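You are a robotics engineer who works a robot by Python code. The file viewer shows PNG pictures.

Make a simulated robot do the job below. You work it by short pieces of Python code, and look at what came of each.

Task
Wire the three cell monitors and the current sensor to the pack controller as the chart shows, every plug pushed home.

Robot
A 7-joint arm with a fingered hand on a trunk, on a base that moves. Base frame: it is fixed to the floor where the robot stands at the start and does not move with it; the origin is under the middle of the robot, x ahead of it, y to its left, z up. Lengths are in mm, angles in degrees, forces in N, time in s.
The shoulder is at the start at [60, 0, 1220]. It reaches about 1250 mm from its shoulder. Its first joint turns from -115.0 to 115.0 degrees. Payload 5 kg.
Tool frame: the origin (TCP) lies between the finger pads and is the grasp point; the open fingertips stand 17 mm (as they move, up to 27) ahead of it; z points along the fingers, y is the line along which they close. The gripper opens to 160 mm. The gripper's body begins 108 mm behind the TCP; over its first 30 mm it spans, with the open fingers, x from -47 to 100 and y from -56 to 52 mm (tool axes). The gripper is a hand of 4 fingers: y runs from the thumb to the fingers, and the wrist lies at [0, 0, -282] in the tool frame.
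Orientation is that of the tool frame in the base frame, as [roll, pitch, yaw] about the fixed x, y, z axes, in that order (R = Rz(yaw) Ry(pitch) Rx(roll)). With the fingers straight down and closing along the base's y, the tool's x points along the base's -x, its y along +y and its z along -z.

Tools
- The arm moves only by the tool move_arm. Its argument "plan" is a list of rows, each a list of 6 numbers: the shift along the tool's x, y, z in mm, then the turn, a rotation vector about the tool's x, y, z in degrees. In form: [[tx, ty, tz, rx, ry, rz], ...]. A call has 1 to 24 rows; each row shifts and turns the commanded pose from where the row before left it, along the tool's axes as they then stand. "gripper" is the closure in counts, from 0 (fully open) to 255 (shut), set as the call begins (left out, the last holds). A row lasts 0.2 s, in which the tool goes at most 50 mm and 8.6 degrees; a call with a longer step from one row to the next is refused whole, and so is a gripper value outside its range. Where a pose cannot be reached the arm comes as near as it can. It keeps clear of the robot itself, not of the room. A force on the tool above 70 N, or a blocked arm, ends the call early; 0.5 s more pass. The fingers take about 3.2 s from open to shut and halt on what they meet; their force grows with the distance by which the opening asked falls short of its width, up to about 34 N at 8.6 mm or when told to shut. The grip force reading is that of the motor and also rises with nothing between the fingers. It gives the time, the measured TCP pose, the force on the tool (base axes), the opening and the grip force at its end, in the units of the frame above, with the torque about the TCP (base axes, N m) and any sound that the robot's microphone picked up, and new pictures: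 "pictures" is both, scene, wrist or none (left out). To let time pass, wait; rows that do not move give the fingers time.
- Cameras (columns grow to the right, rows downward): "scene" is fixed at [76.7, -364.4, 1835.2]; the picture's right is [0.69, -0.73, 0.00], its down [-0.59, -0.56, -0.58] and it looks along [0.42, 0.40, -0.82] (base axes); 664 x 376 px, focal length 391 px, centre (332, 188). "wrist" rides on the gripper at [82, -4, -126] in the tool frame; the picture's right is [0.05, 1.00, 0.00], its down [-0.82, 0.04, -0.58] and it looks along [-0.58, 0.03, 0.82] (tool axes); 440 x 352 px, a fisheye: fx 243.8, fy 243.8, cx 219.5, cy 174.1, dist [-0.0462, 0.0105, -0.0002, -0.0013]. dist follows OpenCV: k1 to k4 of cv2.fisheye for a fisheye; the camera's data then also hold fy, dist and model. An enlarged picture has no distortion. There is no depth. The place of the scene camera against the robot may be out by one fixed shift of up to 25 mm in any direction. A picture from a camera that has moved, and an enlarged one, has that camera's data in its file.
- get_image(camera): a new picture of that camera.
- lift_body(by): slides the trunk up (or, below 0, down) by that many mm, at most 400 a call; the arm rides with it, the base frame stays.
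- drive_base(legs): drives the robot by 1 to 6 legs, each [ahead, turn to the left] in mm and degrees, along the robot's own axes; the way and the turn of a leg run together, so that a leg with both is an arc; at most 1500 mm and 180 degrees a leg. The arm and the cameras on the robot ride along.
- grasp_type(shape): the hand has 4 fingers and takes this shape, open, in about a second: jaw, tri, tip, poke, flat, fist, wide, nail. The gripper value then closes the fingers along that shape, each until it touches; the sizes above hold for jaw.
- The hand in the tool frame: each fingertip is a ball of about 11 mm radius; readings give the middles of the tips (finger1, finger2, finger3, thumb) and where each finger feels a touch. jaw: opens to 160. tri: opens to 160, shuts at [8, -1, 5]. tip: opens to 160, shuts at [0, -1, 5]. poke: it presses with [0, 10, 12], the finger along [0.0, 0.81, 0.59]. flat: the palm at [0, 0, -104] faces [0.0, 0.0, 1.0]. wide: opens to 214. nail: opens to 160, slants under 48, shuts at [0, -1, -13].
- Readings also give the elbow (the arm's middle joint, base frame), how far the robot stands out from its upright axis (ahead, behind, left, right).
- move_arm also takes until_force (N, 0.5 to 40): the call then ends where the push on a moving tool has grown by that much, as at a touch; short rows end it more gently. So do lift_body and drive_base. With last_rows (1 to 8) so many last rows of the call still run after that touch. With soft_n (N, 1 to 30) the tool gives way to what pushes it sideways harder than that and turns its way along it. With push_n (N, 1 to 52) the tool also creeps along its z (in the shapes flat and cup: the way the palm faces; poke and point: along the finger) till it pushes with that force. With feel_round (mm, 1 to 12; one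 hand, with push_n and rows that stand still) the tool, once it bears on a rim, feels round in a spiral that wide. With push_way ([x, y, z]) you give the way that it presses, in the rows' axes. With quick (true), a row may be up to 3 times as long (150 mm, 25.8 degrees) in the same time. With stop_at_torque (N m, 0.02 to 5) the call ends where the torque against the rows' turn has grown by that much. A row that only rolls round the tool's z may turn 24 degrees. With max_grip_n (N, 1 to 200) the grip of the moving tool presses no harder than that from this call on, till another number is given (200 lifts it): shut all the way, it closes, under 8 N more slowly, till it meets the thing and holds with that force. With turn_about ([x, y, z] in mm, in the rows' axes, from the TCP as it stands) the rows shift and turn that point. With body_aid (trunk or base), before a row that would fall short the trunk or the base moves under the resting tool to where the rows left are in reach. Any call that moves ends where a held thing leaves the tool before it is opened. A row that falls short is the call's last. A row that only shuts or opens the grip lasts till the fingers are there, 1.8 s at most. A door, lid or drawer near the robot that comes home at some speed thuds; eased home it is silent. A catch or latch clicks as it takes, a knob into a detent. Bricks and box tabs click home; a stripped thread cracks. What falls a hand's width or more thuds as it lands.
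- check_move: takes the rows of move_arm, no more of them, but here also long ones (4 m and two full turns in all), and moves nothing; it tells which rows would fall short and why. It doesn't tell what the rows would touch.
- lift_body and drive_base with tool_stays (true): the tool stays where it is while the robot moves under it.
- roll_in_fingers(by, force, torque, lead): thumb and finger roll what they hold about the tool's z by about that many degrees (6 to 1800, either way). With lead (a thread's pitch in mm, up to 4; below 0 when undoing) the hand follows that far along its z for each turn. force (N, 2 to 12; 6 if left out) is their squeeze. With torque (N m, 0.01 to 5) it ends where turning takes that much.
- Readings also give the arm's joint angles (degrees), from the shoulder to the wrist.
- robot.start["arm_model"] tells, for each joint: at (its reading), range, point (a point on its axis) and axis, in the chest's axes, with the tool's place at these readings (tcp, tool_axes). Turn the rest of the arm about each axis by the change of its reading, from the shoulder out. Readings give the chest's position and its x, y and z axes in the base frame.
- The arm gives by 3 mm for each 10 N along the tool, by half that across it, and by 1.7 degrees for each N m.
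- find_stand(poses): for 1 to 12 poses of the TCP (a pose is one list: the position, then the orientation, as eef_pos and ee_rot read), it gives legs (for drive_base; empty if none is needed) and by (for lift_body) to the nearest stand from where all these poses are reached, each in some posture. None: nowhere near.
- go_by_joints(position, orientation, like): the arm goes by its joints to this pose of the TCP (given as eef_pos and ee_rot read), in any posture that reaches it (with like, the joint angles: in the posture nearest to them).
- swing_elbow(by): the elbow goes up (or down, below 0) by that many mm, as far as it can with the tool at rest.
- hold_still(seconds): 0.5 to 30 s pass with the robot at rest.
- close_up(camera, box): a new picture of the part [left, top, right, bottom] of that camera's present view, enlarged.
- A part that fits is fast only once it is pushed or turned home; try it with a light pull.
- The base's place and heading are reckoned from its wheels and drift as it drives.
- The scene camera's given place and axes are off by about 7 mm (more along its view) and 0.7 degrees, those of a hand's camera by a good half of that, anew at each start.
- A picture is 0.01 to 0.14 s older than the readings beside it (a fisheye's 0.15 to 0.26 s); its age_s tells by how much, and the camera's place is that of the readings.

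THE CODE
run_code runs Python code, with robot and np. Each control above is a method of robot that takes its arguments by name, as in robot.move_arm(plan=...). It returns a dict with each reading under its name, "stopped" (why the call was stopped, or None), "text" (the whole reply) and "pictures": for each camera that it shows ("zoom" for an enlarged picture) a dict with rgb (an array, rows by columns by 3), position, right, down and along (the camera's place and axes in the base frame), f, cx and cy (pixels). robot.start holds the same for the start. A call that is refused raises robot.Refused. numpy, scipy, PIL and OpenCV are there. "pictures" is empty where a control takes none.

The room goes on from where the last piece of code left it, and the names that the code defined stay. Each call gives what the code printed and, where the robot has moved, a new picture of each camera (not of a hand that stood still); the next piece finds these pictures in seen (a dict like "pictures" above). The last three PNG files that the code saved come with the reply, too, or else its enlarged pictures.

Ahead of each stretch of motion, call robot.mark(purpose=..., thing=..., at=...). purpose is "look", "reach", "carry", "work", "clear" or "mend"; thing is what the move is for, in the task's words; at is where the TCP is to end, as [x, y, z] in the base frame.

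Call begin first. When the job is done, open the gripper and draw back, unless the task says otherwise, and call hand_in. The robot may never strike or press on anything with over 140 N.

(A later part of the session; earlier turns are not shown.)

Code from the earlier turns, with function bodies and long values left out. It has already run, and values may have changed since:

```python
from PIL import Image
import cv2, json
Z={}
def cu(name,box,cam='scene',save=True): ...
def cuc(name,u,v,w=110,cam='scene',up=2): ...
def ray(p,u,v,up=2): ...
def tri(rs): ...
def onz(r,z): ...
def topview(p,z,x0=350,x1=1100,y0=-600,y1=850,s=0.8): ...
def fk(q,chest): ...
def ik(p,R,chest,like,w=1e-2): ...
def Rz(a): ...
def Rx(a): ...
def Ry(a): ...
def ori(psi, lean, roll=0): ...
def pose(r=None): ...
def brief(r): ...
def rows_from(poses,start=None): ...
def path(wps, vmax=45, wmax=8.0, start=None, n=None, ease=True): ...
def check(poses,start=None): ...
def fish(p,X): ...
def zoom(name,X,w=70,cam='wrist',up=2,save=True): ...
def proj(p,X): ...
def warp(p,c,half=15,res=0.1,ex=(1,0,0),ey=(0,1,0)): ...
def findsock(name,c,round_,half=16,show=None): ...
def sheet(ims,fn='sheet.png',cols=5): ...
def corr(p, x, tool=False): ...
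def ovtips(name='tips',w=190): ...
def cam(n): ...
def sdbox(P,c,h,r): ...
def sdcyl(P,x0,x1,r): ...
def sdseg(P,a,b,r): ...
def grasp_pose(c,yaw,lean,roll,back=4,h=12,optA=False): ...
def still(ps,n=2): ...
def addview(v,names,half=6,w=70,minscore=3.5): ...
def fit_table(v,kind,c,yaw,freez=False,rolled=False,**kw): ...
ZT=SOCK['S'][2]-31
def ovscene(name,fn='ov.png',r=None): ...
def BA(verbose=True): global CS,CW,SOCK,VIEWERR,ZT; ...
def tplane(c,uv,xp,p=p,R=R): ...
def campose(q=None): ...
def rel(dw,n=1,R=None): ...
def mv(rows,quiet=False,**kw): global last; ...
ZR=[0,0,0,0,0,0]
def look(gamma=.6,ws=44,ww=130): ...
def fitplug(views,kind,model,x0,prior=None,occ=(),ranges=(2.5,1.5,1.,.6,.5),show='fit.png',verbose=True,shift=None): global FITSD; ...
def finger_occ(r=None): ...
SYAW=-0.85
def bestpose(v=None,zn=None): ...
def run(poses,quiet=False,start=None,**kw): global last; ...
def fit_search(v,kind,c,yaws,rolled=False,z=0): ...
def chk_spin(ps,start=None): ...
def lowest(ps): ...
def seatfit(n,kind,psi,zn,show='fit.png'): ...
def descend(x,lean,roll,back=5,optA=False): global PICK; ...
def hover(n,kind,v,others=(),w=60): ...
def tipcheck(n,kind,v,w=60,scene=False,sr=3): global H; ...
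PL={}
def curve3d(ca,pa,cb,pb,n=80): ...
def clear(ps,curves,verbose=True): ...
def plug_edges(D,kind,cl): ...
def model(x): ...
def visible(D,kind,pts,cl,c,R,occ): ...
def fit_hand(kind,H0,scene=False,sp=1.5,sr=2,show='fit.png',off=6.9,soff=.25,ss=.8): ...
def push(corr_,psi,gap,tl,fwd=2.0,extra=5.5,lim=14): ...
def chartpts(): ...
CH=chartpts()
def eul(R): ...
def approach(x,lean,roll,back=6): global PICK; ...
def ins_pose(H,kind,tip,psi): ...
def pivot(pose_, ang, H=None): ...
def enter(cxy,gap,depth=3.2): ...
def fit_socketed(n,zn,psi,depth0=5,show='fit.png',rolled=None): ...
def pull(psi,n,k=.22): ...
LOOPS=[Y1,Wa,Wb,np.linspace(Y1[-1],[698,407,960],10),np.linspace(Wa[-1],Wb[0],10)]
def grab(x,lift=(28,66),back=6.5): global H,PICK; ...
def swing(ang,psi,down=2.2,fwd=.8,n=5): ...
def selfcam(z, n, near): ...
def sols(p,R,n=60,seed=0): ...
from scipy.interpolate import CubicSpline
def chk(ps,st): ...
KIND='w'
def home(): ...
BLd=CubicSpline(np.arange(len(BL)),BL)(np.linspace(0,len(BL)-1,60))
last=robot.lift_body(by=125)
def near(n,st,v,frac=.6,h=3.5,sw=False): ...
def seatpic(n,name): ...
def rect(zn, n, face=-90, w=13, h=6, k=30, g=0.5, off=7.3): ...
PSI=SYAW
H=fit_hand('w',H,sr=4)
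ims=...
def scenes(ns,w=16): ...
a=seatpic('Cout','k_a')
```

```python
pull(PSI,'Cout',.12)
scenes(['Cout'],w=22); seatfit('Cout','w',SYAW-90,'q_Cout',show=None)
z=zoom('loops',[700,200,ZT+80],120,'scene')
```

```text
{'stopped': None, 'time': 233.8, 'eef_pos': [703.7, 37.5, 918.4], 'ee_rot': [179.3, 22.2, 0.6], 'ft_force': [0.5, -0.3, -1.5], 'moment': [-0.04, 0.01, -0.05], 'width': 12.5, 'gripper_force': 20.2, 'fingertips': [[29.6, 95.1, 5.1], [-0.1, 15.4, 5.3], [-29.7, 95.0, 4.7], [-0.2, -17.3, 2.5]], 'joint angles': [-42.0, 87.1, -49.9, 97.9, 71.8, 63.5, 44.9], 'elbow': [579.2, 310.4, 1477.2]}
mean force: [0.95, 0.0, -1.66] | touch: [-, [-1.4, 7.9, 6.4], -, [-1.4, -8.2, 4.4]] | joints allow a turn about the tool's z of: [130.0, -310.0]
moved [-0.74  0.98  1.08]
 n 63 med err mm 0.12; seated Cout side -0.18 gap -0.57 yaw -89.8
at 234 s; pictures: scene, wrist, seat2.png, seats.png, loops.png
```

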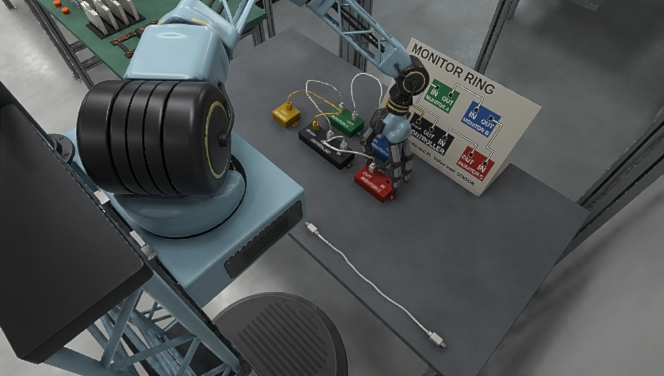

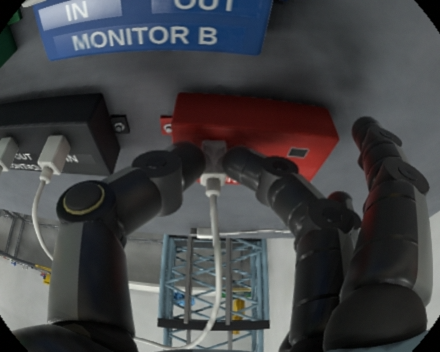

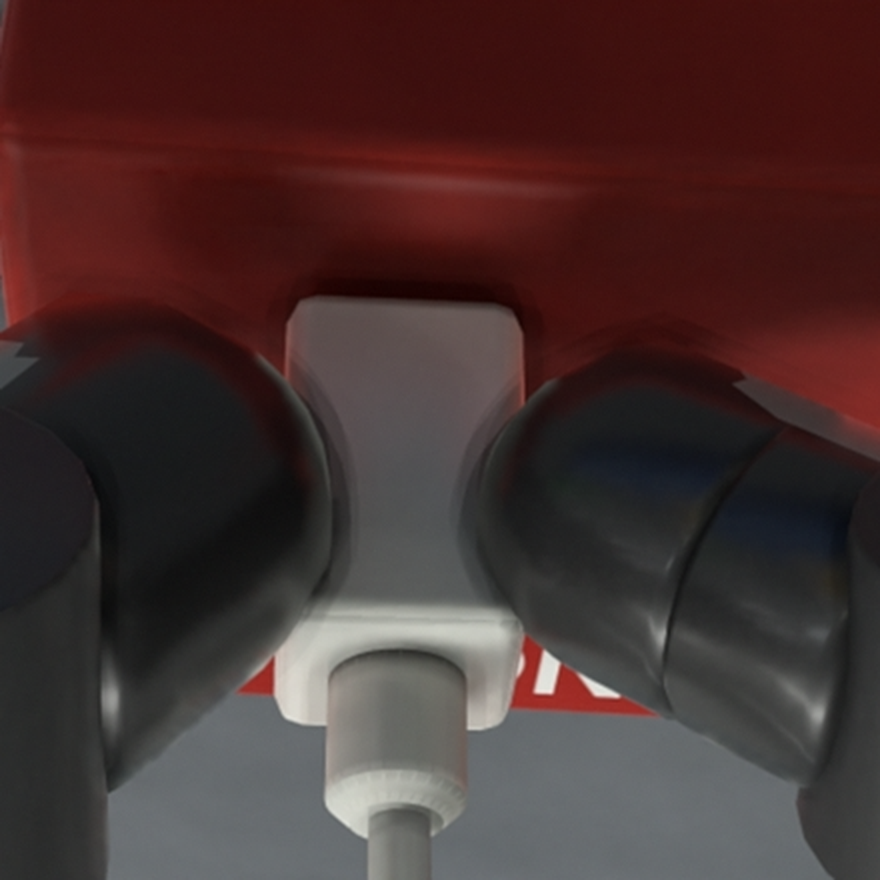

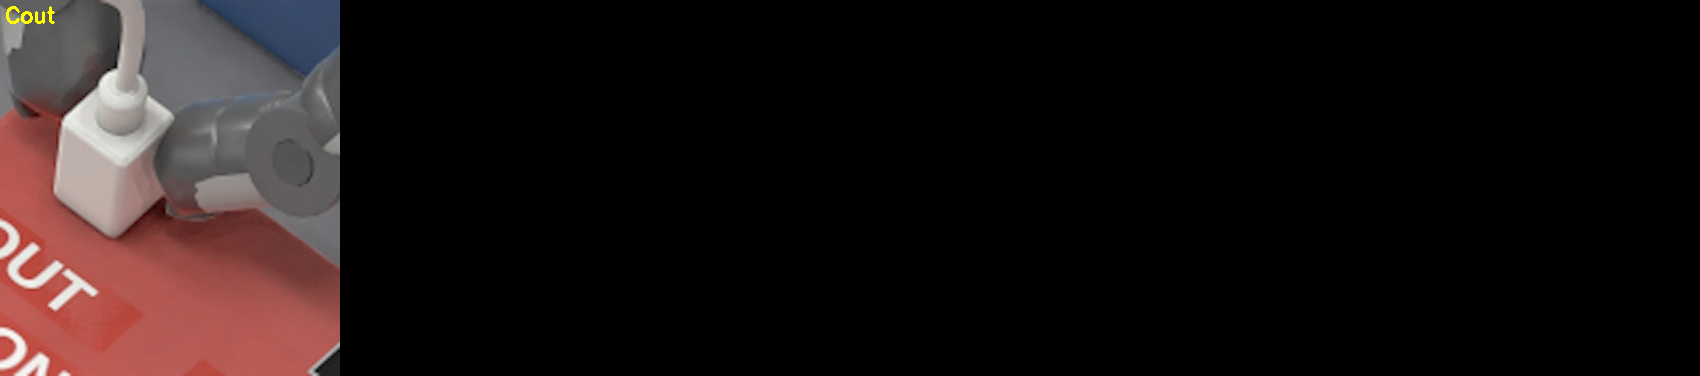

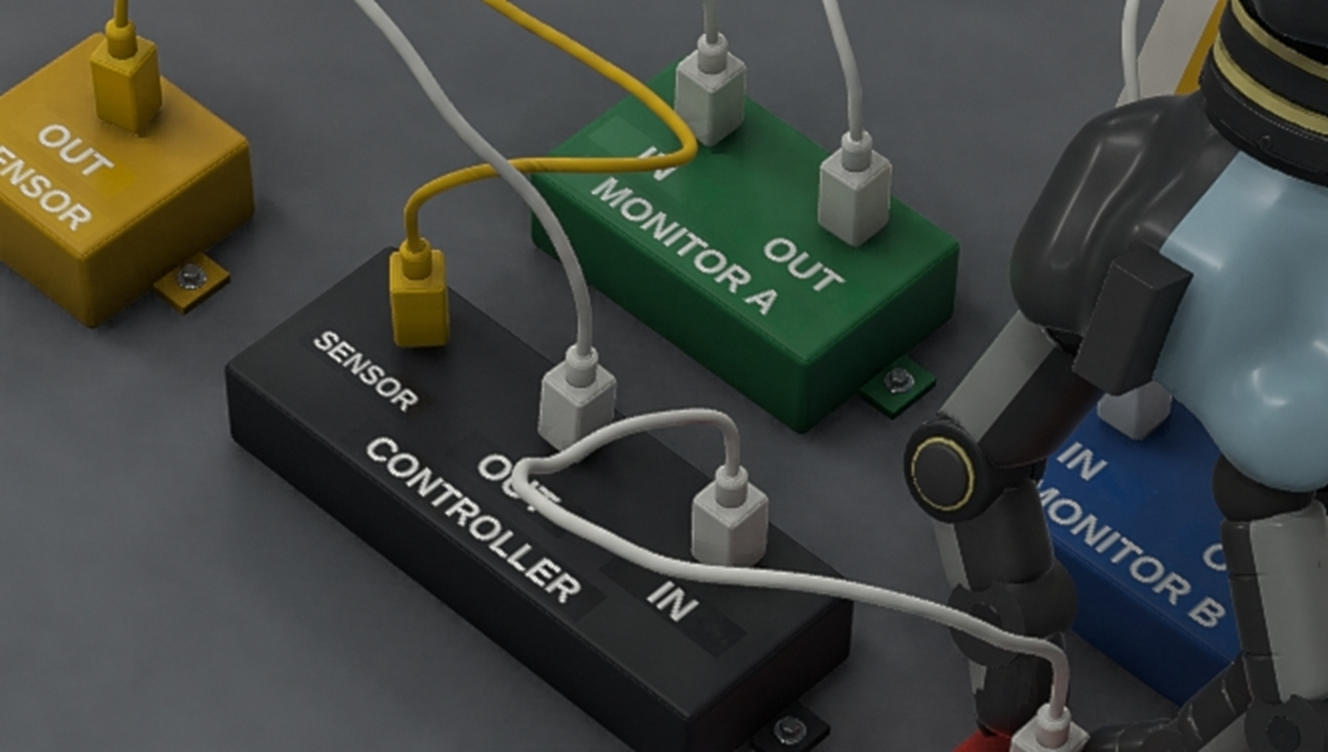

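```python
robot.mark(purpose='clear',thing='white plug in C OUT',at=(pose()[0]+[30,-20,80]).tolist())
mv([ZR]*3,gripper=207)
z=zoom('lp_s',[680,110,ZT+100],110,'scene')
pw=robot.get_image(camera='wrist')['pictures']['wrist']
z=robot.close_up(camera='wrist',box=[0,110,242,352])['pictures']['zoom']; z['tool']=pose(); z['cam']='wrist'; Z['lp_w']=z
im=Image.fromarray(np.clip((z['rgb']/255.)**.7*270,0,255).astype('u1')); im.resize((im.width*2,im.height*2),Image.LANCZOS).save('lp_w.png')
```

```text
{'stopped': None, 'time': 235.7, 'eef_pos': [703.9, 37.7, 918.8], 'ee_rot': [179.3, 22.1, 0.6], 'ft_force': [0.2, 1.2, -0.8], 'moment': [-0.03, 0.02, -0.01], 'width': 30.0, 'gripper_force': 0.0, 'fingertips': [[30.5, 123.5, -13.2], [-0.3, 26.1, 6.6], [-30.1, 122.3, -12.4], [0.4, -26.3, 3.5]], 'joint angles': [-42.2, 87.4, -50.3, 98.0, 72.1, 63.7, 44.8], 'elbow': [575.9, 310.9, 1474.1]}
mean force: [0.48, -0.06, -0.04] | joints allow a turn about the tool's z of: [130.0, -310.0]
at 236 s; pictures: scene, wrist, lp_s.png, lp_w.png
```

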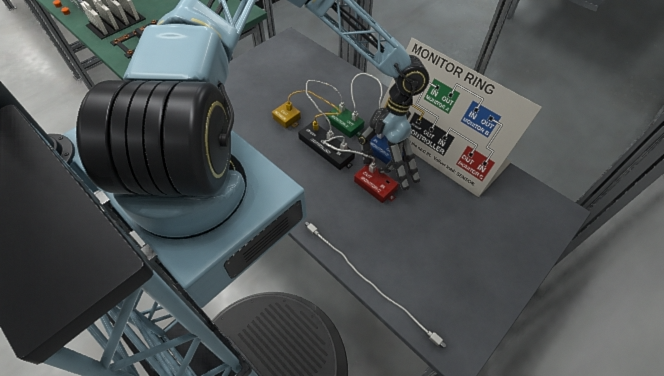

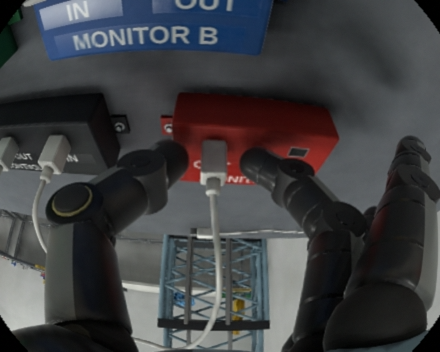

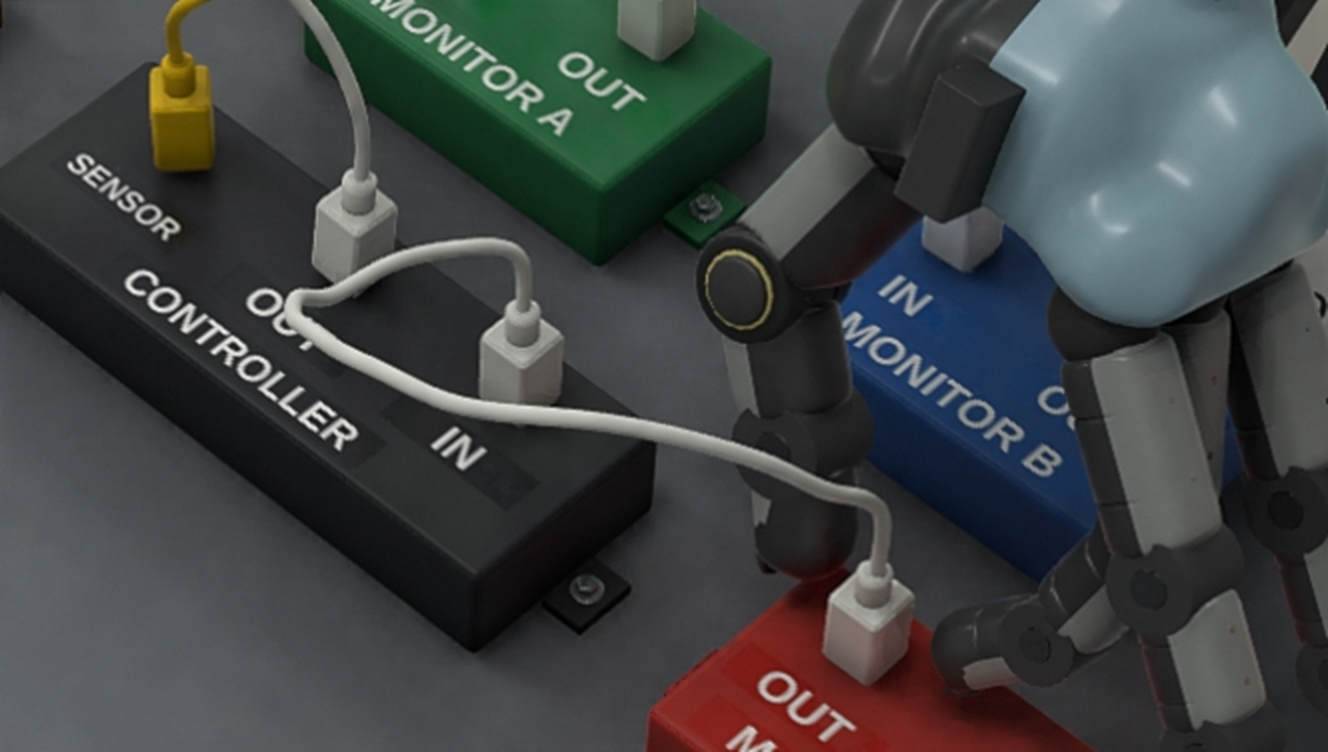

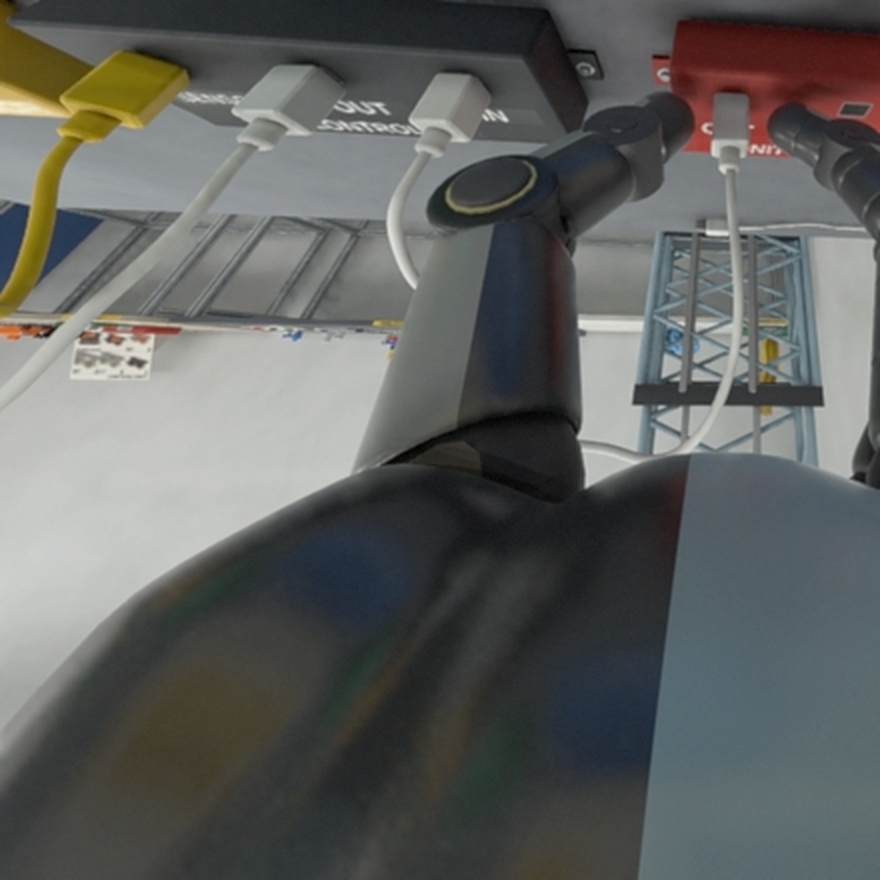

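```python
def dense(P,n=200):
    P=np.array(P,float); s=np.r_[0,np.cumsum(np.linalg.norm(np.diff(P,axis=0),axis=1))]; return CubicSpline(s,P)(np.linspace(0,s[-1],n))
sc=dense([(877,565),(880,520),(860,497),(760,460),(650,427),(500,408),(400,378),(320,335),(293,305),(340,292),(400,258),(490,243),(522,265),(523,305)])
A=[ray(cam('lp_s'),*u) for u in sc]
pts=[]
for uv,rg in [((735,250),(0,110)),((736,330),(0,110)),((715,410),(10,130)),((690,445),(10,130)),((640,458),(30,140)),((590,448),(30,150)),((415,285),(125,200)),((395,220),(125,200))]:
    b=ray(cam('lp_w'),*uv); d=[abs((a[0]-b[0])@np.cross(a[1],b[1]))/np.linalg.norm(np.cross(a[1],b[1])) for a in A[rg[0]:rg[1]]]; i=int(np.argmin(d))+rg[0]
    X=tri([A[i],b])[0]; pts.append(X); print(uv,i,round(min(d),1),X.round(0))
```

```text
(735, 250) 11 0.2 [684.  33. 962.]
(736, 330) 19 0.0 [667.  31. 989.]
(715, 410) 37 0.4 [ 641.   37. 1016.]
(690, 445) 53 0.2 [ 626.   46. 1029.]
(640, 458) 84 0.1 [ 603.   70. 1037.]
(590, 448) 110 0.3 [ 591.   96. 1036.]
(415, 285) 177 0.0 [670. 154. 976.]
(395, 220) 161 0.2 [668. 177. 950.]
at 236 s; pictures: none, as the robot has not moved
```

```python
FL=np.array([[693,37,930],[684,33,962],[667,31,989],[641,37,1016],[603,70,1037],[591,96,1036],[610,130,1020],[650,150,995],[680,155,965],[695,155,930]],float); FLd=dense(FL,80)
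THING='near plug of the last white lead'; DEST=(SOCK['Bout']+[0,0,25]).tolist(); ROLLED=False
z=zoom('fs',[436,36,ZT+8],36,'scene',save=False); xQ=fit_table(['fs'],'w',PL['Q1'],PL['Q1'][2],rolled=False,show='fb.png')
st=campose(); p,R=st
pg,Rg=grasp_pose(xQ,xQ[2],41,2,back=6.5,h=15); pre=pg+Rz(xQ[2])@[-8,0,55]
wps=[(p+[28,-2,32],R),(p+[35,-50,75],ori(5,-15,0)),(np.array([620,-80,1005]),ori(42,10,0)),(np.array([475,-15,975]),ori(82,36,2)),(pre,Rg)]
ps=path(wps,vmax=42,start=st); chk_spin(ps,st); clear(ps,[FLd]); clear(ps,LOOPS+[BLd]); clear(ps,[CH]); t=chk(ps+[(pg,Rg)],st); print(t)
```

```text
n 89 med err mm 0.12;['fs'] [436.96  35.71  89.32  -0.  ] z 868.416347045124
rows 17 sum turn [ 16.4   62.01 -84.88] max 41.1 7.9
17/14(887) 33/9(921) 49/9(945) 55/9(950) 52/10(954) 49/11(958) 56/11(961) 74/11(963) 90/14(965) 92/14(966) 96/14(965) 92/0(963) 75/0(958) 66/0(951) 69/0(941) 81/1(913) 89/1(902)
54/12(887) 73/11(921) 102/11(945) 126/11(950) 157/10(954) 182/14(958) 204/14(961) 224/14(963) 239/14(965) 248/0(966) 244/0(965) 241/0(963) 242/0(958) 248/0(951) 245/0(941) 234/0(913) 231/0(902)
75/12(887) 87/12(921) 107/12(945) 116/0(950) 123/0(954) 137/0(958) 155/0(961) 174/0(963) 191/0(965) 207/0(966) 223/0(965) 241/0(963) 260/0(958) 277/3(951) 293/3(941) 307/4(913) 312/4(902)
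every row is in reach
at 236 s; pictures: scene, wrist, fb.png
```

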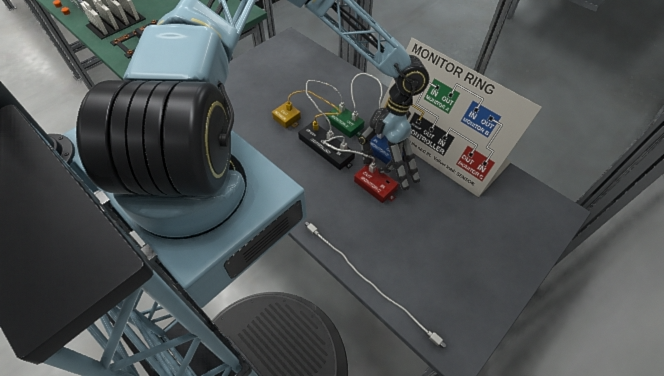

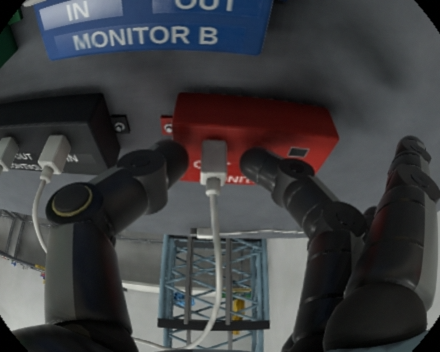

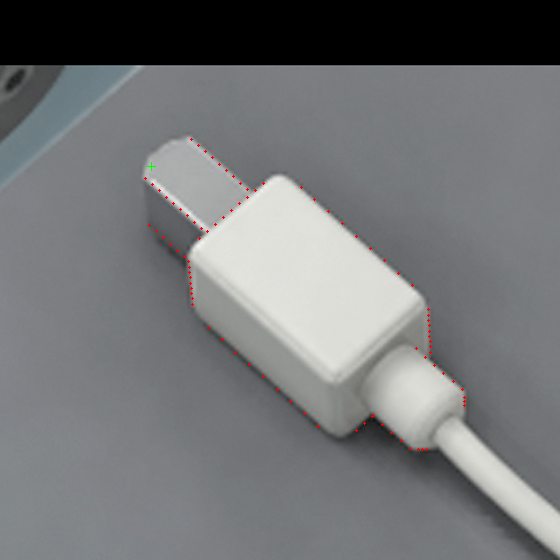

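```python
robot.mark(purpose='reach',thing=THING,at=pg.tolist())
run(still(ps,2),start=st,gripper=207)
zoom('pk0',[xQ[0],xQ[1],ZT+8],100,save=False); xQ1=fit_table(['pk0'],KIND,xQ,xQ[2],rolled=ROLLED)
```

```text
{'stopped': None, 'time': 239.6, 'eef_pos': [436.1, 17.0, 932.6], 'ee_rot': [177.2, -40.9, 91.0], 'ft_force': [0.6, 0.3, -0.7], 'moment': [0.0, 0.01, -0.01], 'width': 30.0, 'gripper_force': 0.1, 'fingertips': [[30.5, 123.5, -13.2], [-0.3, 26.1, 6.6], [-30.3, 121.8, -12.1], [0.4, -26.3, 3.5]], 'joint angles': [-20.4, 95.6, -37.4, 135.4, 112.8, 95.1, -125.2], 'elbow': [654.6, 146.2, 1395.4]}
mean force: [-0.3, 0.32, 0.05] | joints allow a turn about the tool's z of: [310.0, -50.0]
err [ 0.7 -2.1 -0.8] [-0.1  -0.25 -0.1 ]
 n 89 med err mm 0.09;['pk0'] [437.34  36.83  89.07  -0.01] z 868.4127144783304
at 240 s; pictures: scene, wrist, fit.png
```

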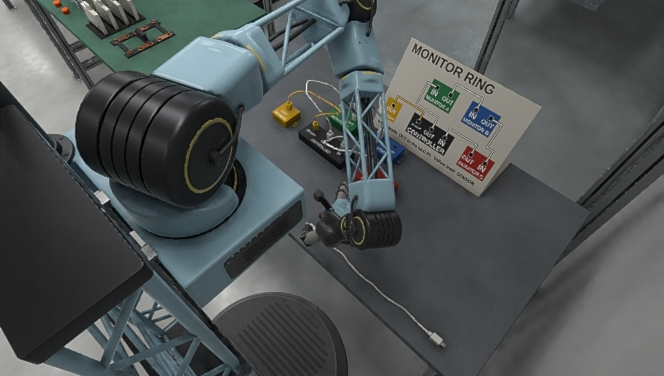

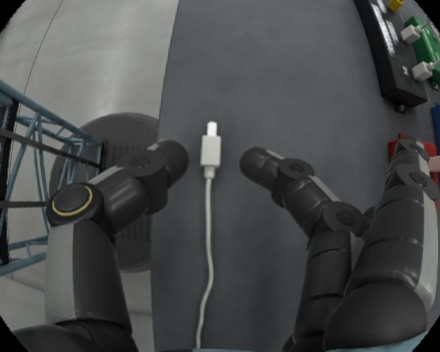

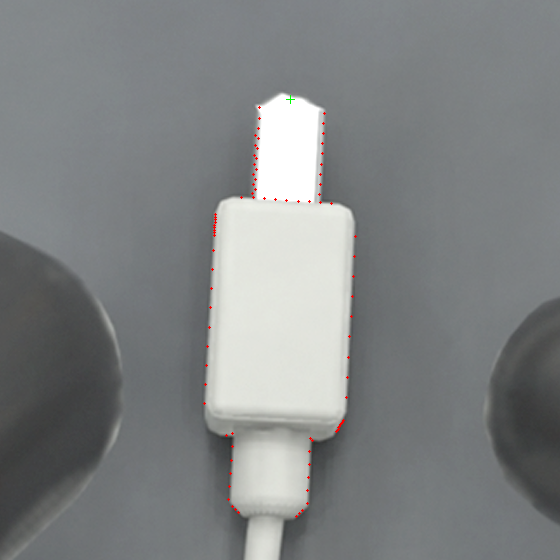

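```python
xQ=(xQ+xQ1)/2
xQ=descend(xQ,41,2.5,6.5)
```

```text
{'stopped': "stopped in row 13: the force on the tool changed by as much as was asked; the commanded pose now lies on the row's line, as far along as the tool got", 'time': 242.8, 'eef_pos': [436.4, 28.3, 880.4], 'ee_rot': [177.5, -40.9, 90.8], 'ft_force': [-0.1, 0.1, 1.1], 'moment': [0.03, 0.0, -0.03], 'width': 31.0, 'gripper_force': 0.0, 'fingertips': [[30.5, 123.5, -13.2], [-0.3, 26.1, 6.6], [-30.3, 121.8, -12.1], [0.4, -26.3, 3.5]], 'joint angles': [-20.4, 98.9, -33.1, 130.8, 117.0, 92.6, -124.2], 'elbow': [650.6, 148.2, 1366.3]}
touch: [-, -, -, [-7.4, -29.7, 19.0]] | joints allow a turn about the tool's z of: [360.0, -50.0] | stopped in row 13: the force on the tool changed by as much as was asked; the commanded pose now lies on the row's line, as far along as the tool got
err [-0.1  1.8  7. ] [ 0.05  0.48 -0.08]
pinch height 15.98027748600714
 n 90 med err mm 0.04;['pk'] [439.06  36.47  89.08  -0.01] z 868.4120400299554
pinch rel plug [-4.94  2.03  8.23]
at 243 s; pictures: scene, wrist, fit.png
```

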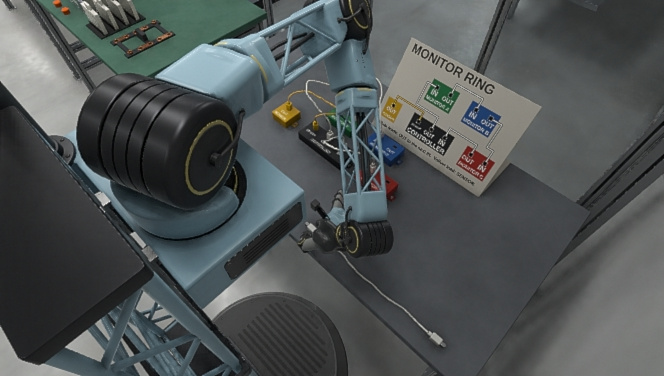

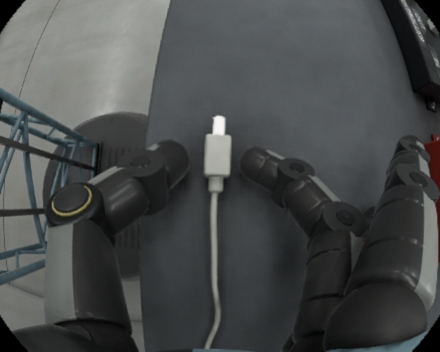

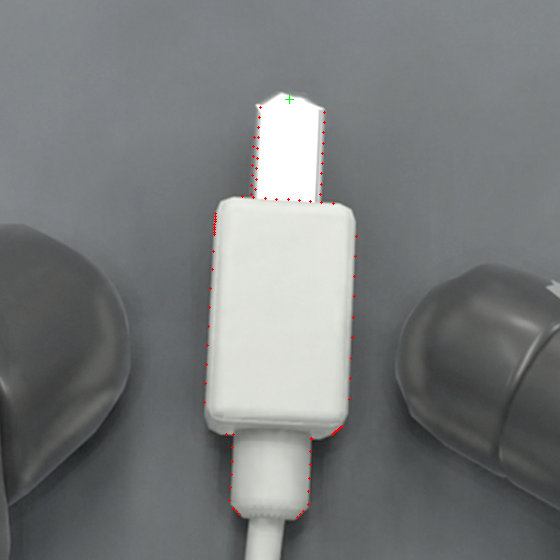

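```python
grab(xQ,lift=(24,60),back=7)
PSI=-90+SYAW; st=campose(); p,R=st
ph,Rh=ins_pose(H,'w',SOCK['Bout']+[0,-22,22],PSI); print(ph,eul(Rh))
res=[]
for (l1,l2) in [(25,0),(15,-15),(10,-25)]:
    wps=[(np.array([520,-45,985]),ori(55,l1,0)),(np.array([650,-85,1000]),ori(0,l2,0)),(np.array([780,-45,995]),ori(-62,-35,0)),(ph,Rh)]
    ps=path(wps,vmax=42,start=st); print((l1,l2),len(ps),chk(ps+[ins_pose(H,'w',SOCK['Bout']+[0,0,-4],PSI)],st)[:170]); res.append(ps)
ps=res[1]; chk_spin(ps,st); clear(ps,[FLd]); clear(ps,LOOPS+[BLd]); clear(ps,[CH])
```

```text
{'stopped': None, 'time': 243.9, 'eef_pos': [437.8, 27.3, 879.7], 'ee_rot': [177.4, -40.9, 90.9], 'ft_force': [-0.1, -0.9, 0.6], 'moment': [0.0, 0.02, 0.01], 'width': 12.6, 'gripper_force': 5.0, 'fingertips': [[29.6, 121.7, -12.1], [0.0, 16.7, 7.0], [-30.5, 121.2, -11.3], [0.0, -19.0, 3.5]], 'joint angles': [-20.2, 98.9, -33.4, 130.6, 116.8, 92.6, -124.1], 'elbow': [652.4, 146.9, 1365.8]}
mean force: [-0.05, -0.16, 0.45] | touch: [-, [-0.1, 7.8, 6.7], -, [-2.0, -10.4, 7.8]] | joints allow a turn about the tool's z of: [360.0, -50.0]
{'stopped': None, 'time': 245.7, 'eef_pos': [437.9, 3.4, 946.6], 'ee_rot': [177.3, -40.9, 90.9], 'ft_force': [-0.9, 0.0, -0.2], 'moment': [-0.02, -0.02, 0.0], 'width': 14.5, 'gripper_force': 6.7, 'fingertips': [[29.0, 97.0, 3.4], [-0.9, 16.1, 5.6], [-30.5, 96.9, 3.8], [0.0, -19.0, 3.5]], 'joint angles': [-19.4, 94.7, -39.9, 136.4, 110.0, 96.1, -125.7], 'elbow': [660.7, 139.5, 1405.0]}
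touch: [-, [-0.2, 8.0, 5.1], -, [-0.1, -8.0, 4.1]] | joints allow a turn about the tool's z of: [310.0, -50.0]
 n 55 med err mm 0.06;
 dx [ 0.69 -0.21 -1.37  0.26 -0.25 -0.88 -0.    0.   -0.96]
 pinch in plug frame [-6.88 -0.25  7.06] axis in tool [ 0.75 -0.01  0.66] angle from z 48.7 y in tool [ 0.01 -1.   -0.03]
[813.91  12.74 953.18] [178.79589018661497, 48.70062936017326, -90.12095698641197]
(25, 0) 26 every row is in reach
(15, -15) 27 every row is in reach
(10, -25) 27 every row is in reach
rows 27 sum turn [ 29.6  -85.02 164.31] max 23.5 7.7
86/1(920) 84/1(928) 84/0(936) 87/0(943) 93/0(945) 103/0(947) 104/12(948) 101/12(949) 95/11(950) 80/11(951) 68/11(952) 59/11(952) 55/11(952) 56/11(952) 66/11(951) 76/10(951) 84/9(950) 88/9(949) 94/9(949) 101/9(948) 106/14(947) 94/3(946) 77/3(944) 57/3(936) 36/3(924) 25/3(911) 25/3(906)
247/0(920) 253/0(928) 262/0(936) 259/0(943) 258/0(945) 260/0(947) 263/0(948) 269/0(949) 261/12(950) 246/12(951) 233/12(952) 224/12(952) 217/12(952) 205/11(952) 190/11(951) 176/11(951) 164/11(950) 154/11(949) 147/11(949) 143/11(948) 140/10(947) 134/9(946) 125/9(944) 112/9(936) 97/9(924) 79/14(911) 72/14(906)
310/4(920) 301/3(928) 290/0(936) 278/0(943) 267/0(945) 257/0(947) 246/0(948) 236/0(949) 227/0(950) 220/0(951) 214/0(952) 208/0(952) 204/0(952) 186/12(952) 167/12(951) 149/12(951) 132/12(950) 118/12(949) 106/12(949) 96/12(948) 89/12(947) 85/12(946) 75/11(944) 62/11(936) 49/11(924) 36/11(911) 32/11(906)
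at 246 s; pictures: scene, wrist, fit.png
```

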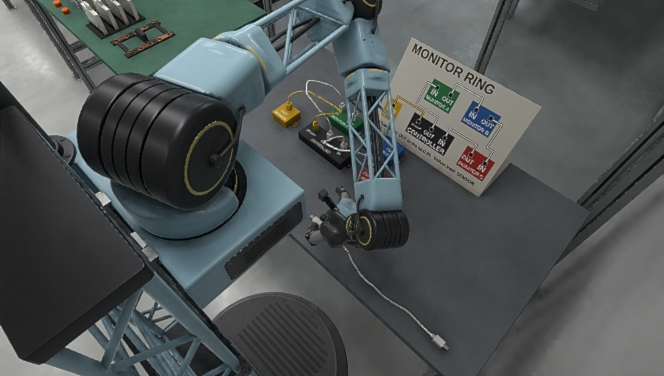

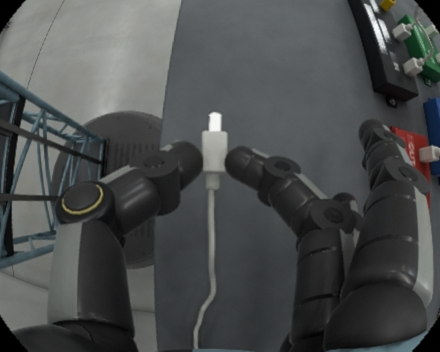

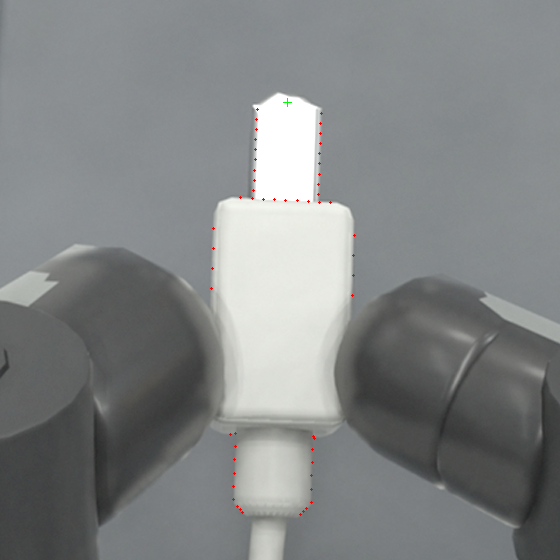

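```python
robot.mark(purpose='carry',thing=THING,at=ph.tolist())
run(still(ps,2),start=st)
H=fit_hand('w',H,sr=4)
st=hover('Bout','w','v31')
z=zoom('loops',[700,-60,ZT+40],190,'scene')
```

```text
{'stopped': None, 'time': 252.3, 'eef_pos': [814.6, 16.4, 955.3], 'ee_rot': [178.9, 48.7, -89.9], 'ft_force': [-0.1, 0.3, -0.3], 'moment': [-0.04, -0.03, 0.01], 'width': 13.3, 'gripper_force': 6.1, 'fingertips': [[30.5, 93.6, 5.3], [-0.9, 16.1, 5.6], [-30.0, 94.6, 4.7], [-0.9, -18.7, 3.4]], 'joint angles': [-8.9, 82.5, -35.3, 89.0, 90.3, 83.6, 102.3], 'elbow': [680.1, 51.9, 1502.9]}
mean force: [0.0, 0.25, -0.43] | touch: [-, [0.0, 7.5, 6.7], -, [-0.5, -8.6, 4.9]] | joints allow a turn about the tool's z of: [70.0, -270.0]
err [-0.6  1.8  1.5] [ 0.11 -0.07  0.16]
 n 57 med err mm 0.11;
 dx [ 0.04  0.03 -0.1   0.74  3.05 -1.13  0.    0.   -0.88]
 pinch in plug frame [-6.85 -0.22  6.96] axis in tool [ 0.78 -0.04  0.62] angle from z 51.7 y in tool [-0.01 -1.   -0.04]
tmp [813.37  46.15 894.22] th -0.0 size 10.00 13.80 score 4.8
tip rel [  0.9  -22.17  22.9 ] axis [ 0.03 -0.05 -1.  ] plug y [ 1.   -0.01  0.03] viewerr [-0.45 -0.25 -0.09  0.02 -0.04 -0.01]
at 252 s; pictures: scene, wrist, fit.png, socks.png, loops.png
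```

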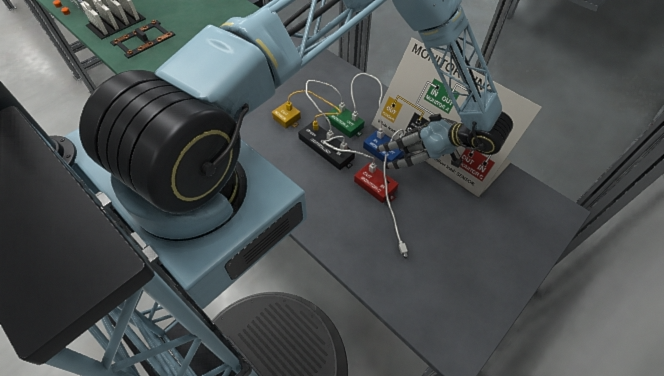

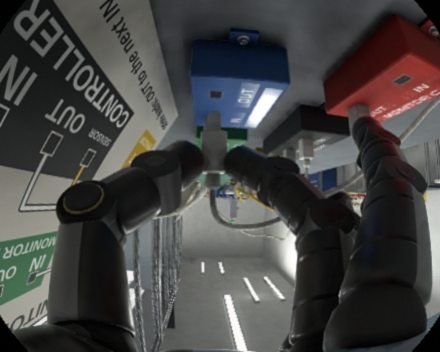

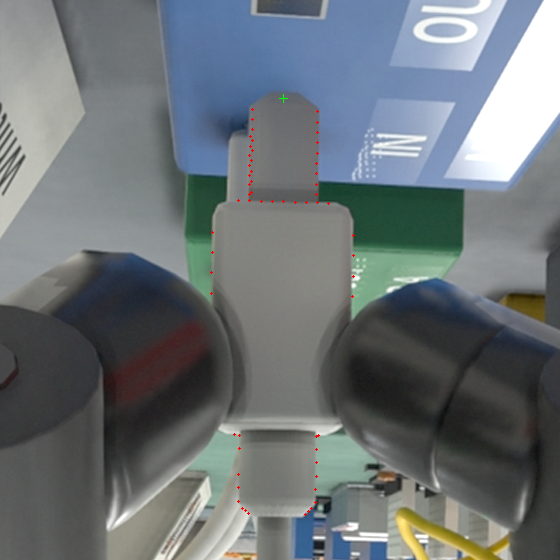

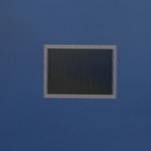

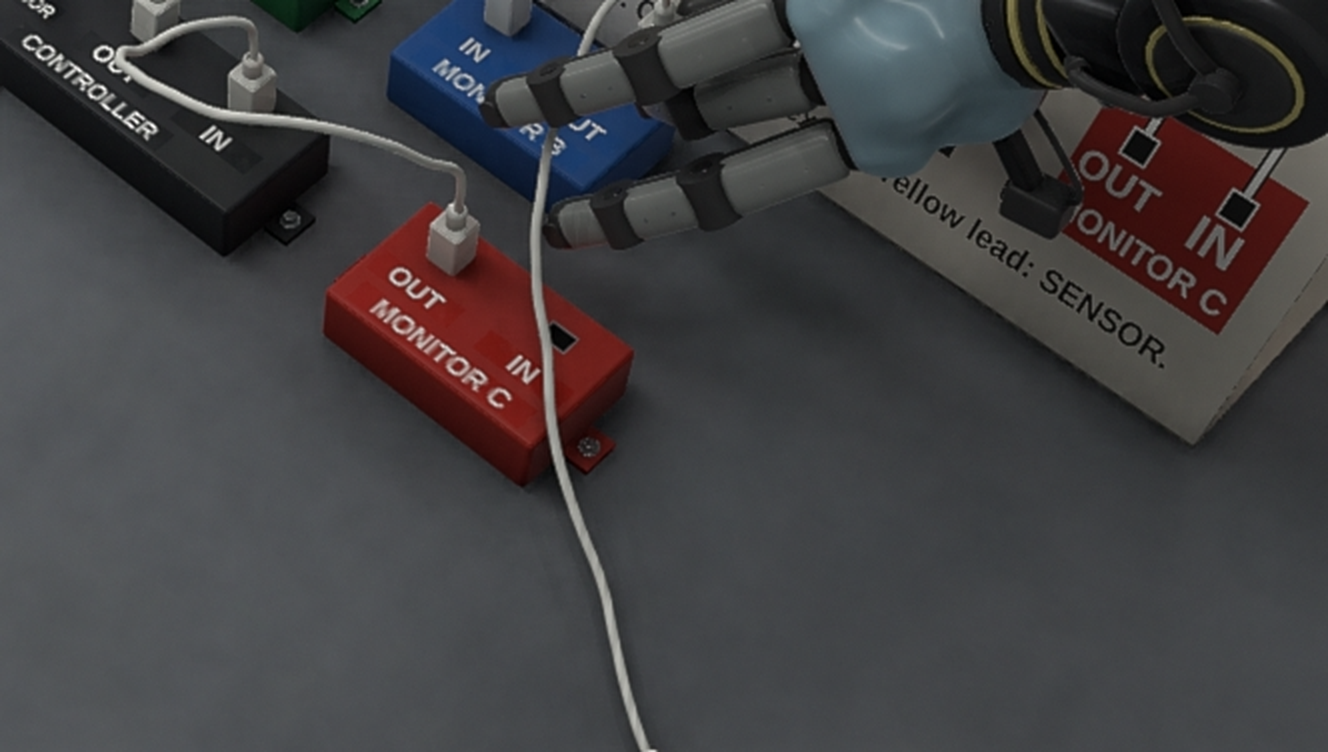

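```python
tip=near('Bout',st,'v32',frac=.65,sw=True)
print(np.round([campose()[0]+campose()[1]@np.array(f) for f in last['fingertips']],1))
```

```text
every row is in reach
{'stopped': None, 'time': 253.6, 'eef_pos': [814.2, 36.8, 933.6], 'ee_rot': [177.9, 50.5, -91.1], 'ft_force': [0.9, -0.3, -0.7], 'moment': [0.01, -0.04, 0.02], 'width': 13.3, 'gripper_force': 6.4, 'fingertips': [[30.5, 93.6, 5.3], [-0.9, 16.1, 5.6], [-30.0, 94.6, 4.7], [-0.9, -18.7, 3.4]], 'joint angles': [-9.0, 84.7, -33.6, 87.2, 91.9, 83.5, 103.0], 'elbow': [681.9, 55.3, 1486.8]}
mean force: [0.21, -0.24, 0.05] | touch: [-, [0.5, 7.8, 6.5], -, [-0.2, -7.5, 4.9]] | joints allow a turn about the tool's z of: [60.0, -270.0]
err [-0.7 -0.1 -1. ] [-0.21 -0.28 -0.19]
 n 61 med err mm 0.15;
 dx [-0.04 -0.16 -0.12 -0.19 -0.    0.56  0.    0.    0.  ]
 pinch in plug frame [-6.75 -0.39  6.89] axis in tool [ 0.79 -0.03  0.62] angle from z 51.8 y in tool [-0.   -1.   -0.04]
 tip rel socket [-0.61 -0.35  2.58] by eef [0.77 1.23 2.5 ] axis [ 0.   -0.02 -1.  ] plug y [ 1.   -0.02  0.  ]
tmp [812.91  43.67 894.24] th -0.0 size 9.80 13.60 score 3.3
 tip rel seen socket [0.48 1.32 2.58]
[[718.8  19.1 909. ]
 [796.6  40.  931.2]
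 [718.5  57.1 956.1]
 [831.5  38.6 931.8]]
at 254 s; pictures: scene, wrist, fit.png, tip.png
```

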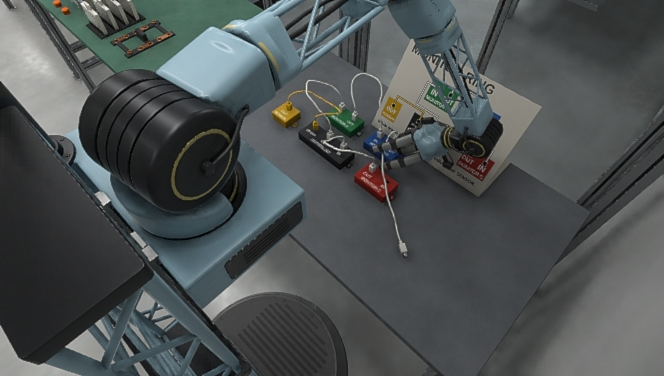

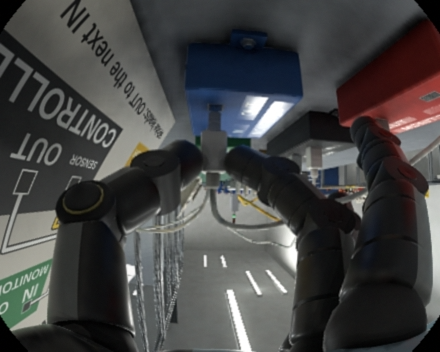

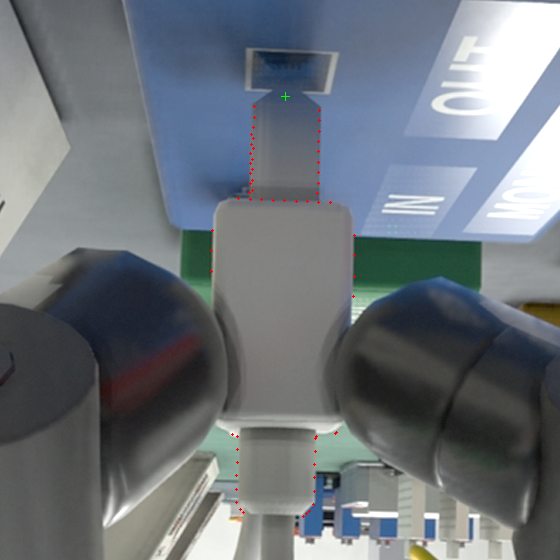

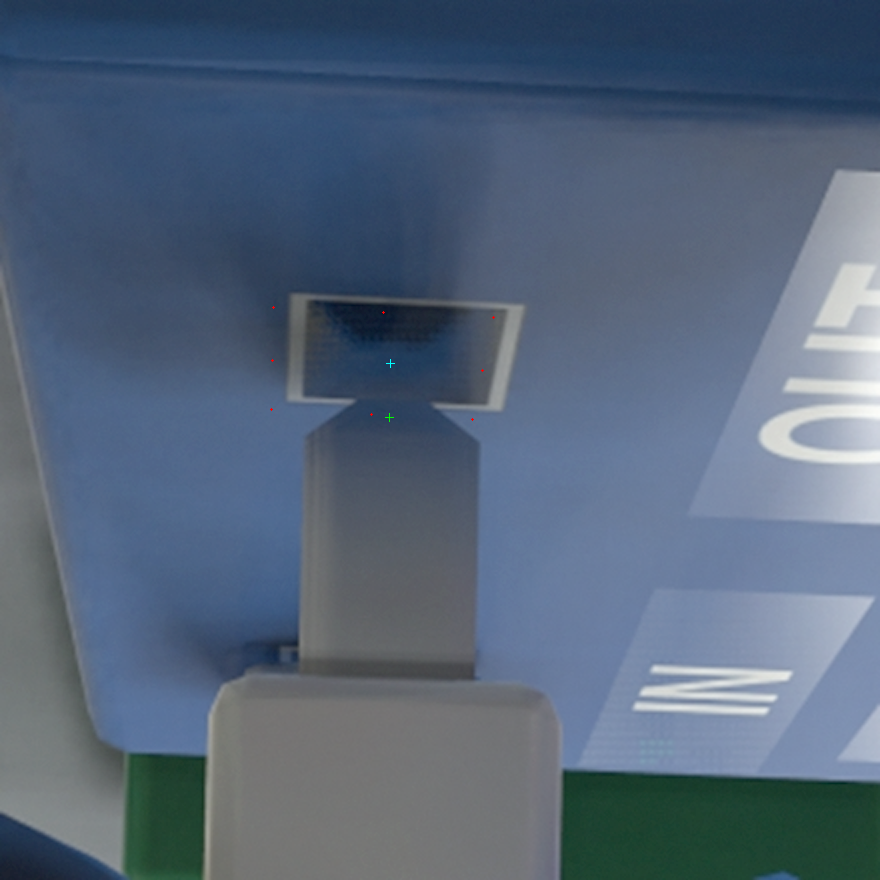

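```python
robot.mark(purpose='work',thing='white plug into B OUT',at=(pose()[0]+[0,0,-18]).tolist())
enter([-.3,-1.5],2.9,depth=3.0)
z=zoom('ent',SOCK['Bout']+[0,0,6],70)
scenes(['Bin','Aout','Ain','Kin','Kout'],w=22)
for n in['Bin','Aout','Ain','Kin','Kout']: seatfit(n,'w',SYAW-90,'q_'+n,show=None)
```

```text
{'stopped': None, 'time': 255.0, 'eef_pos': [814.2, 34.9, 928.6], 'ee_rot': [177.9, 50.5, -91.1], 'ft_force': [0.2, -1.3, 3.5], 'moment': [0.0, 0.0, -0.01], 'width': 13.4, 'gripper_force': 9.4, 'fingertips': [[30.5, 93.6, 5.3], [-0.9, 16.1, 5.6], [-30.0, 94.6, 4.7], [-0.9, -18.7, 3.4]], 'joint angles': [-8.6, 85.2, -33.3, 86.6, 91.9, 83.2, 103.0], 'elbow': [681.6, 52.2, 1481.4]}
touch: [-, [-0.2, 7.6, 5.5], -, [-0.8, -7.9, 4.9]] | joints allow a turn about the tool's z of: [60.0, -270.0]
moved [-0.29 -0.3  -5.87]
 n 61 med err mm 0.20; seated Bin side -0.95 gap 1.16 yaw -91.2
 n 68 med err mm 0.14; seated Aout side -0.41 gap 0.18 yaw -90.2
 n 70 med err mm 0.18; seated Ain side 0.17 gap -0.39 yaw -87.1
 n 59 med err mm 0.08; seated Kin side -0.24 gap -0.61 yaw -88.4
 n 67 med err mm 0.28; seated Kout side 1.46 gap 0.84 yaw -90.8
at 255 s; pictures: scene, wrist, ent.png, seats.png
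```

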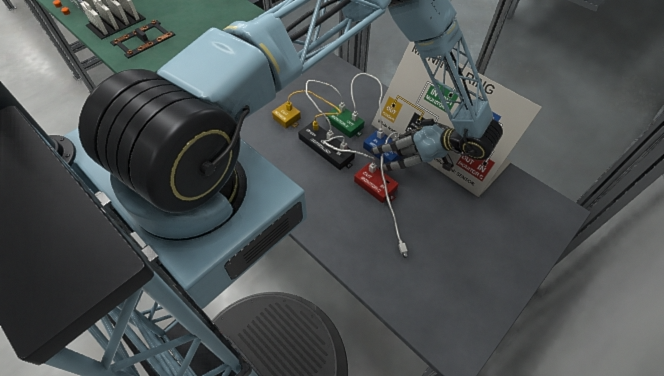

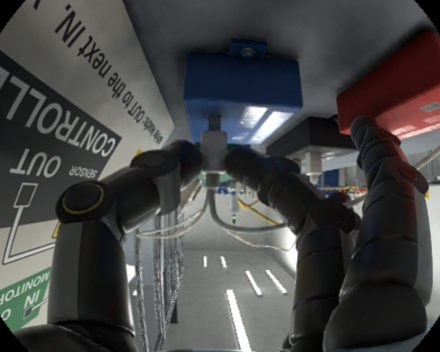

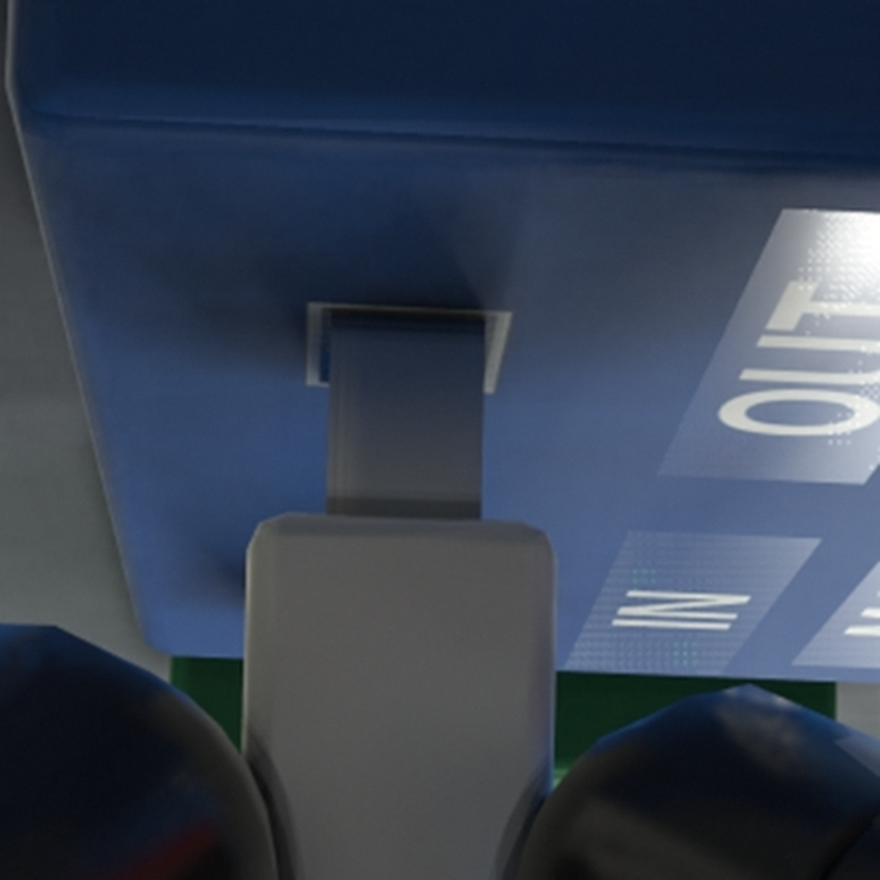

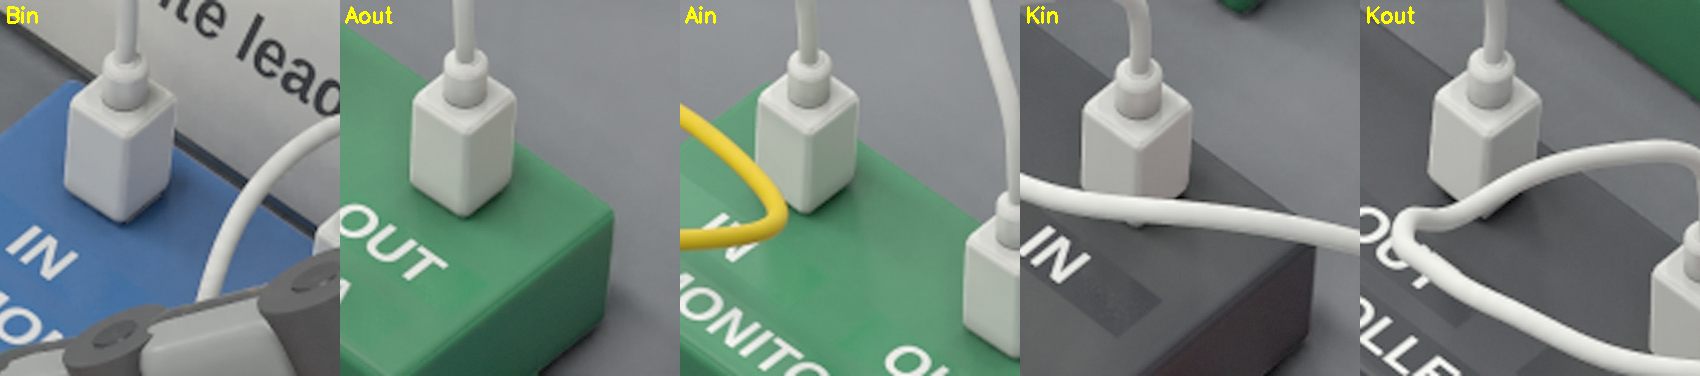

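```python
swing(33,PSI,fwd=0)
z=zoom('ent',SOCK['Bout']+[0,0,10],90)
print(np.round([campose()[0]+campose()[1]@np.array(f) for f in last['fingertips']],1))
z=zoom('loops',[740,20,ZT+50],90,'scene')
```

```text
{'stopped': None, 'time': 256.7, 'eef_pos': [813.6, 37.7, 927.9], 'ee_rot': [178.6, 17.6, -89.8], 'ft_force': [0.4, 0.8, 2.9], 'moment': [0.04, -0.02, -0.02], 'width': 12.3, 'gripper_force': 14.0, 'fingertips': [[30.0, 95.5, 3.9], [0.2, 15.6, 5.9], [-30.0, 94.6, 4.7], [0.0, -16.7, 3.5]], 'joint angles': [-29.0, 80.4, -43.8, 97.7, 92.0, 60.1, 112.5], 'elbow': [632.9, 215.5, 1530.3]}
touch: [-, [-1.9, 7.9, 5.8], -, [-3.3, -7.9, 4.4]] | joints allow a turn about the tool's z of: [60.0, -280.0]
err [ 0.2 -1.   2.3] [0.16 0.   0.05]
[[717.3   7.5 919. ]
 [797.   37.5 924.1]
 [717.9  64.9 936.5]
 [829.3  37.3 925.6]]
at 257 s; pictures: scene, wrist, ent.png, loops.png
```

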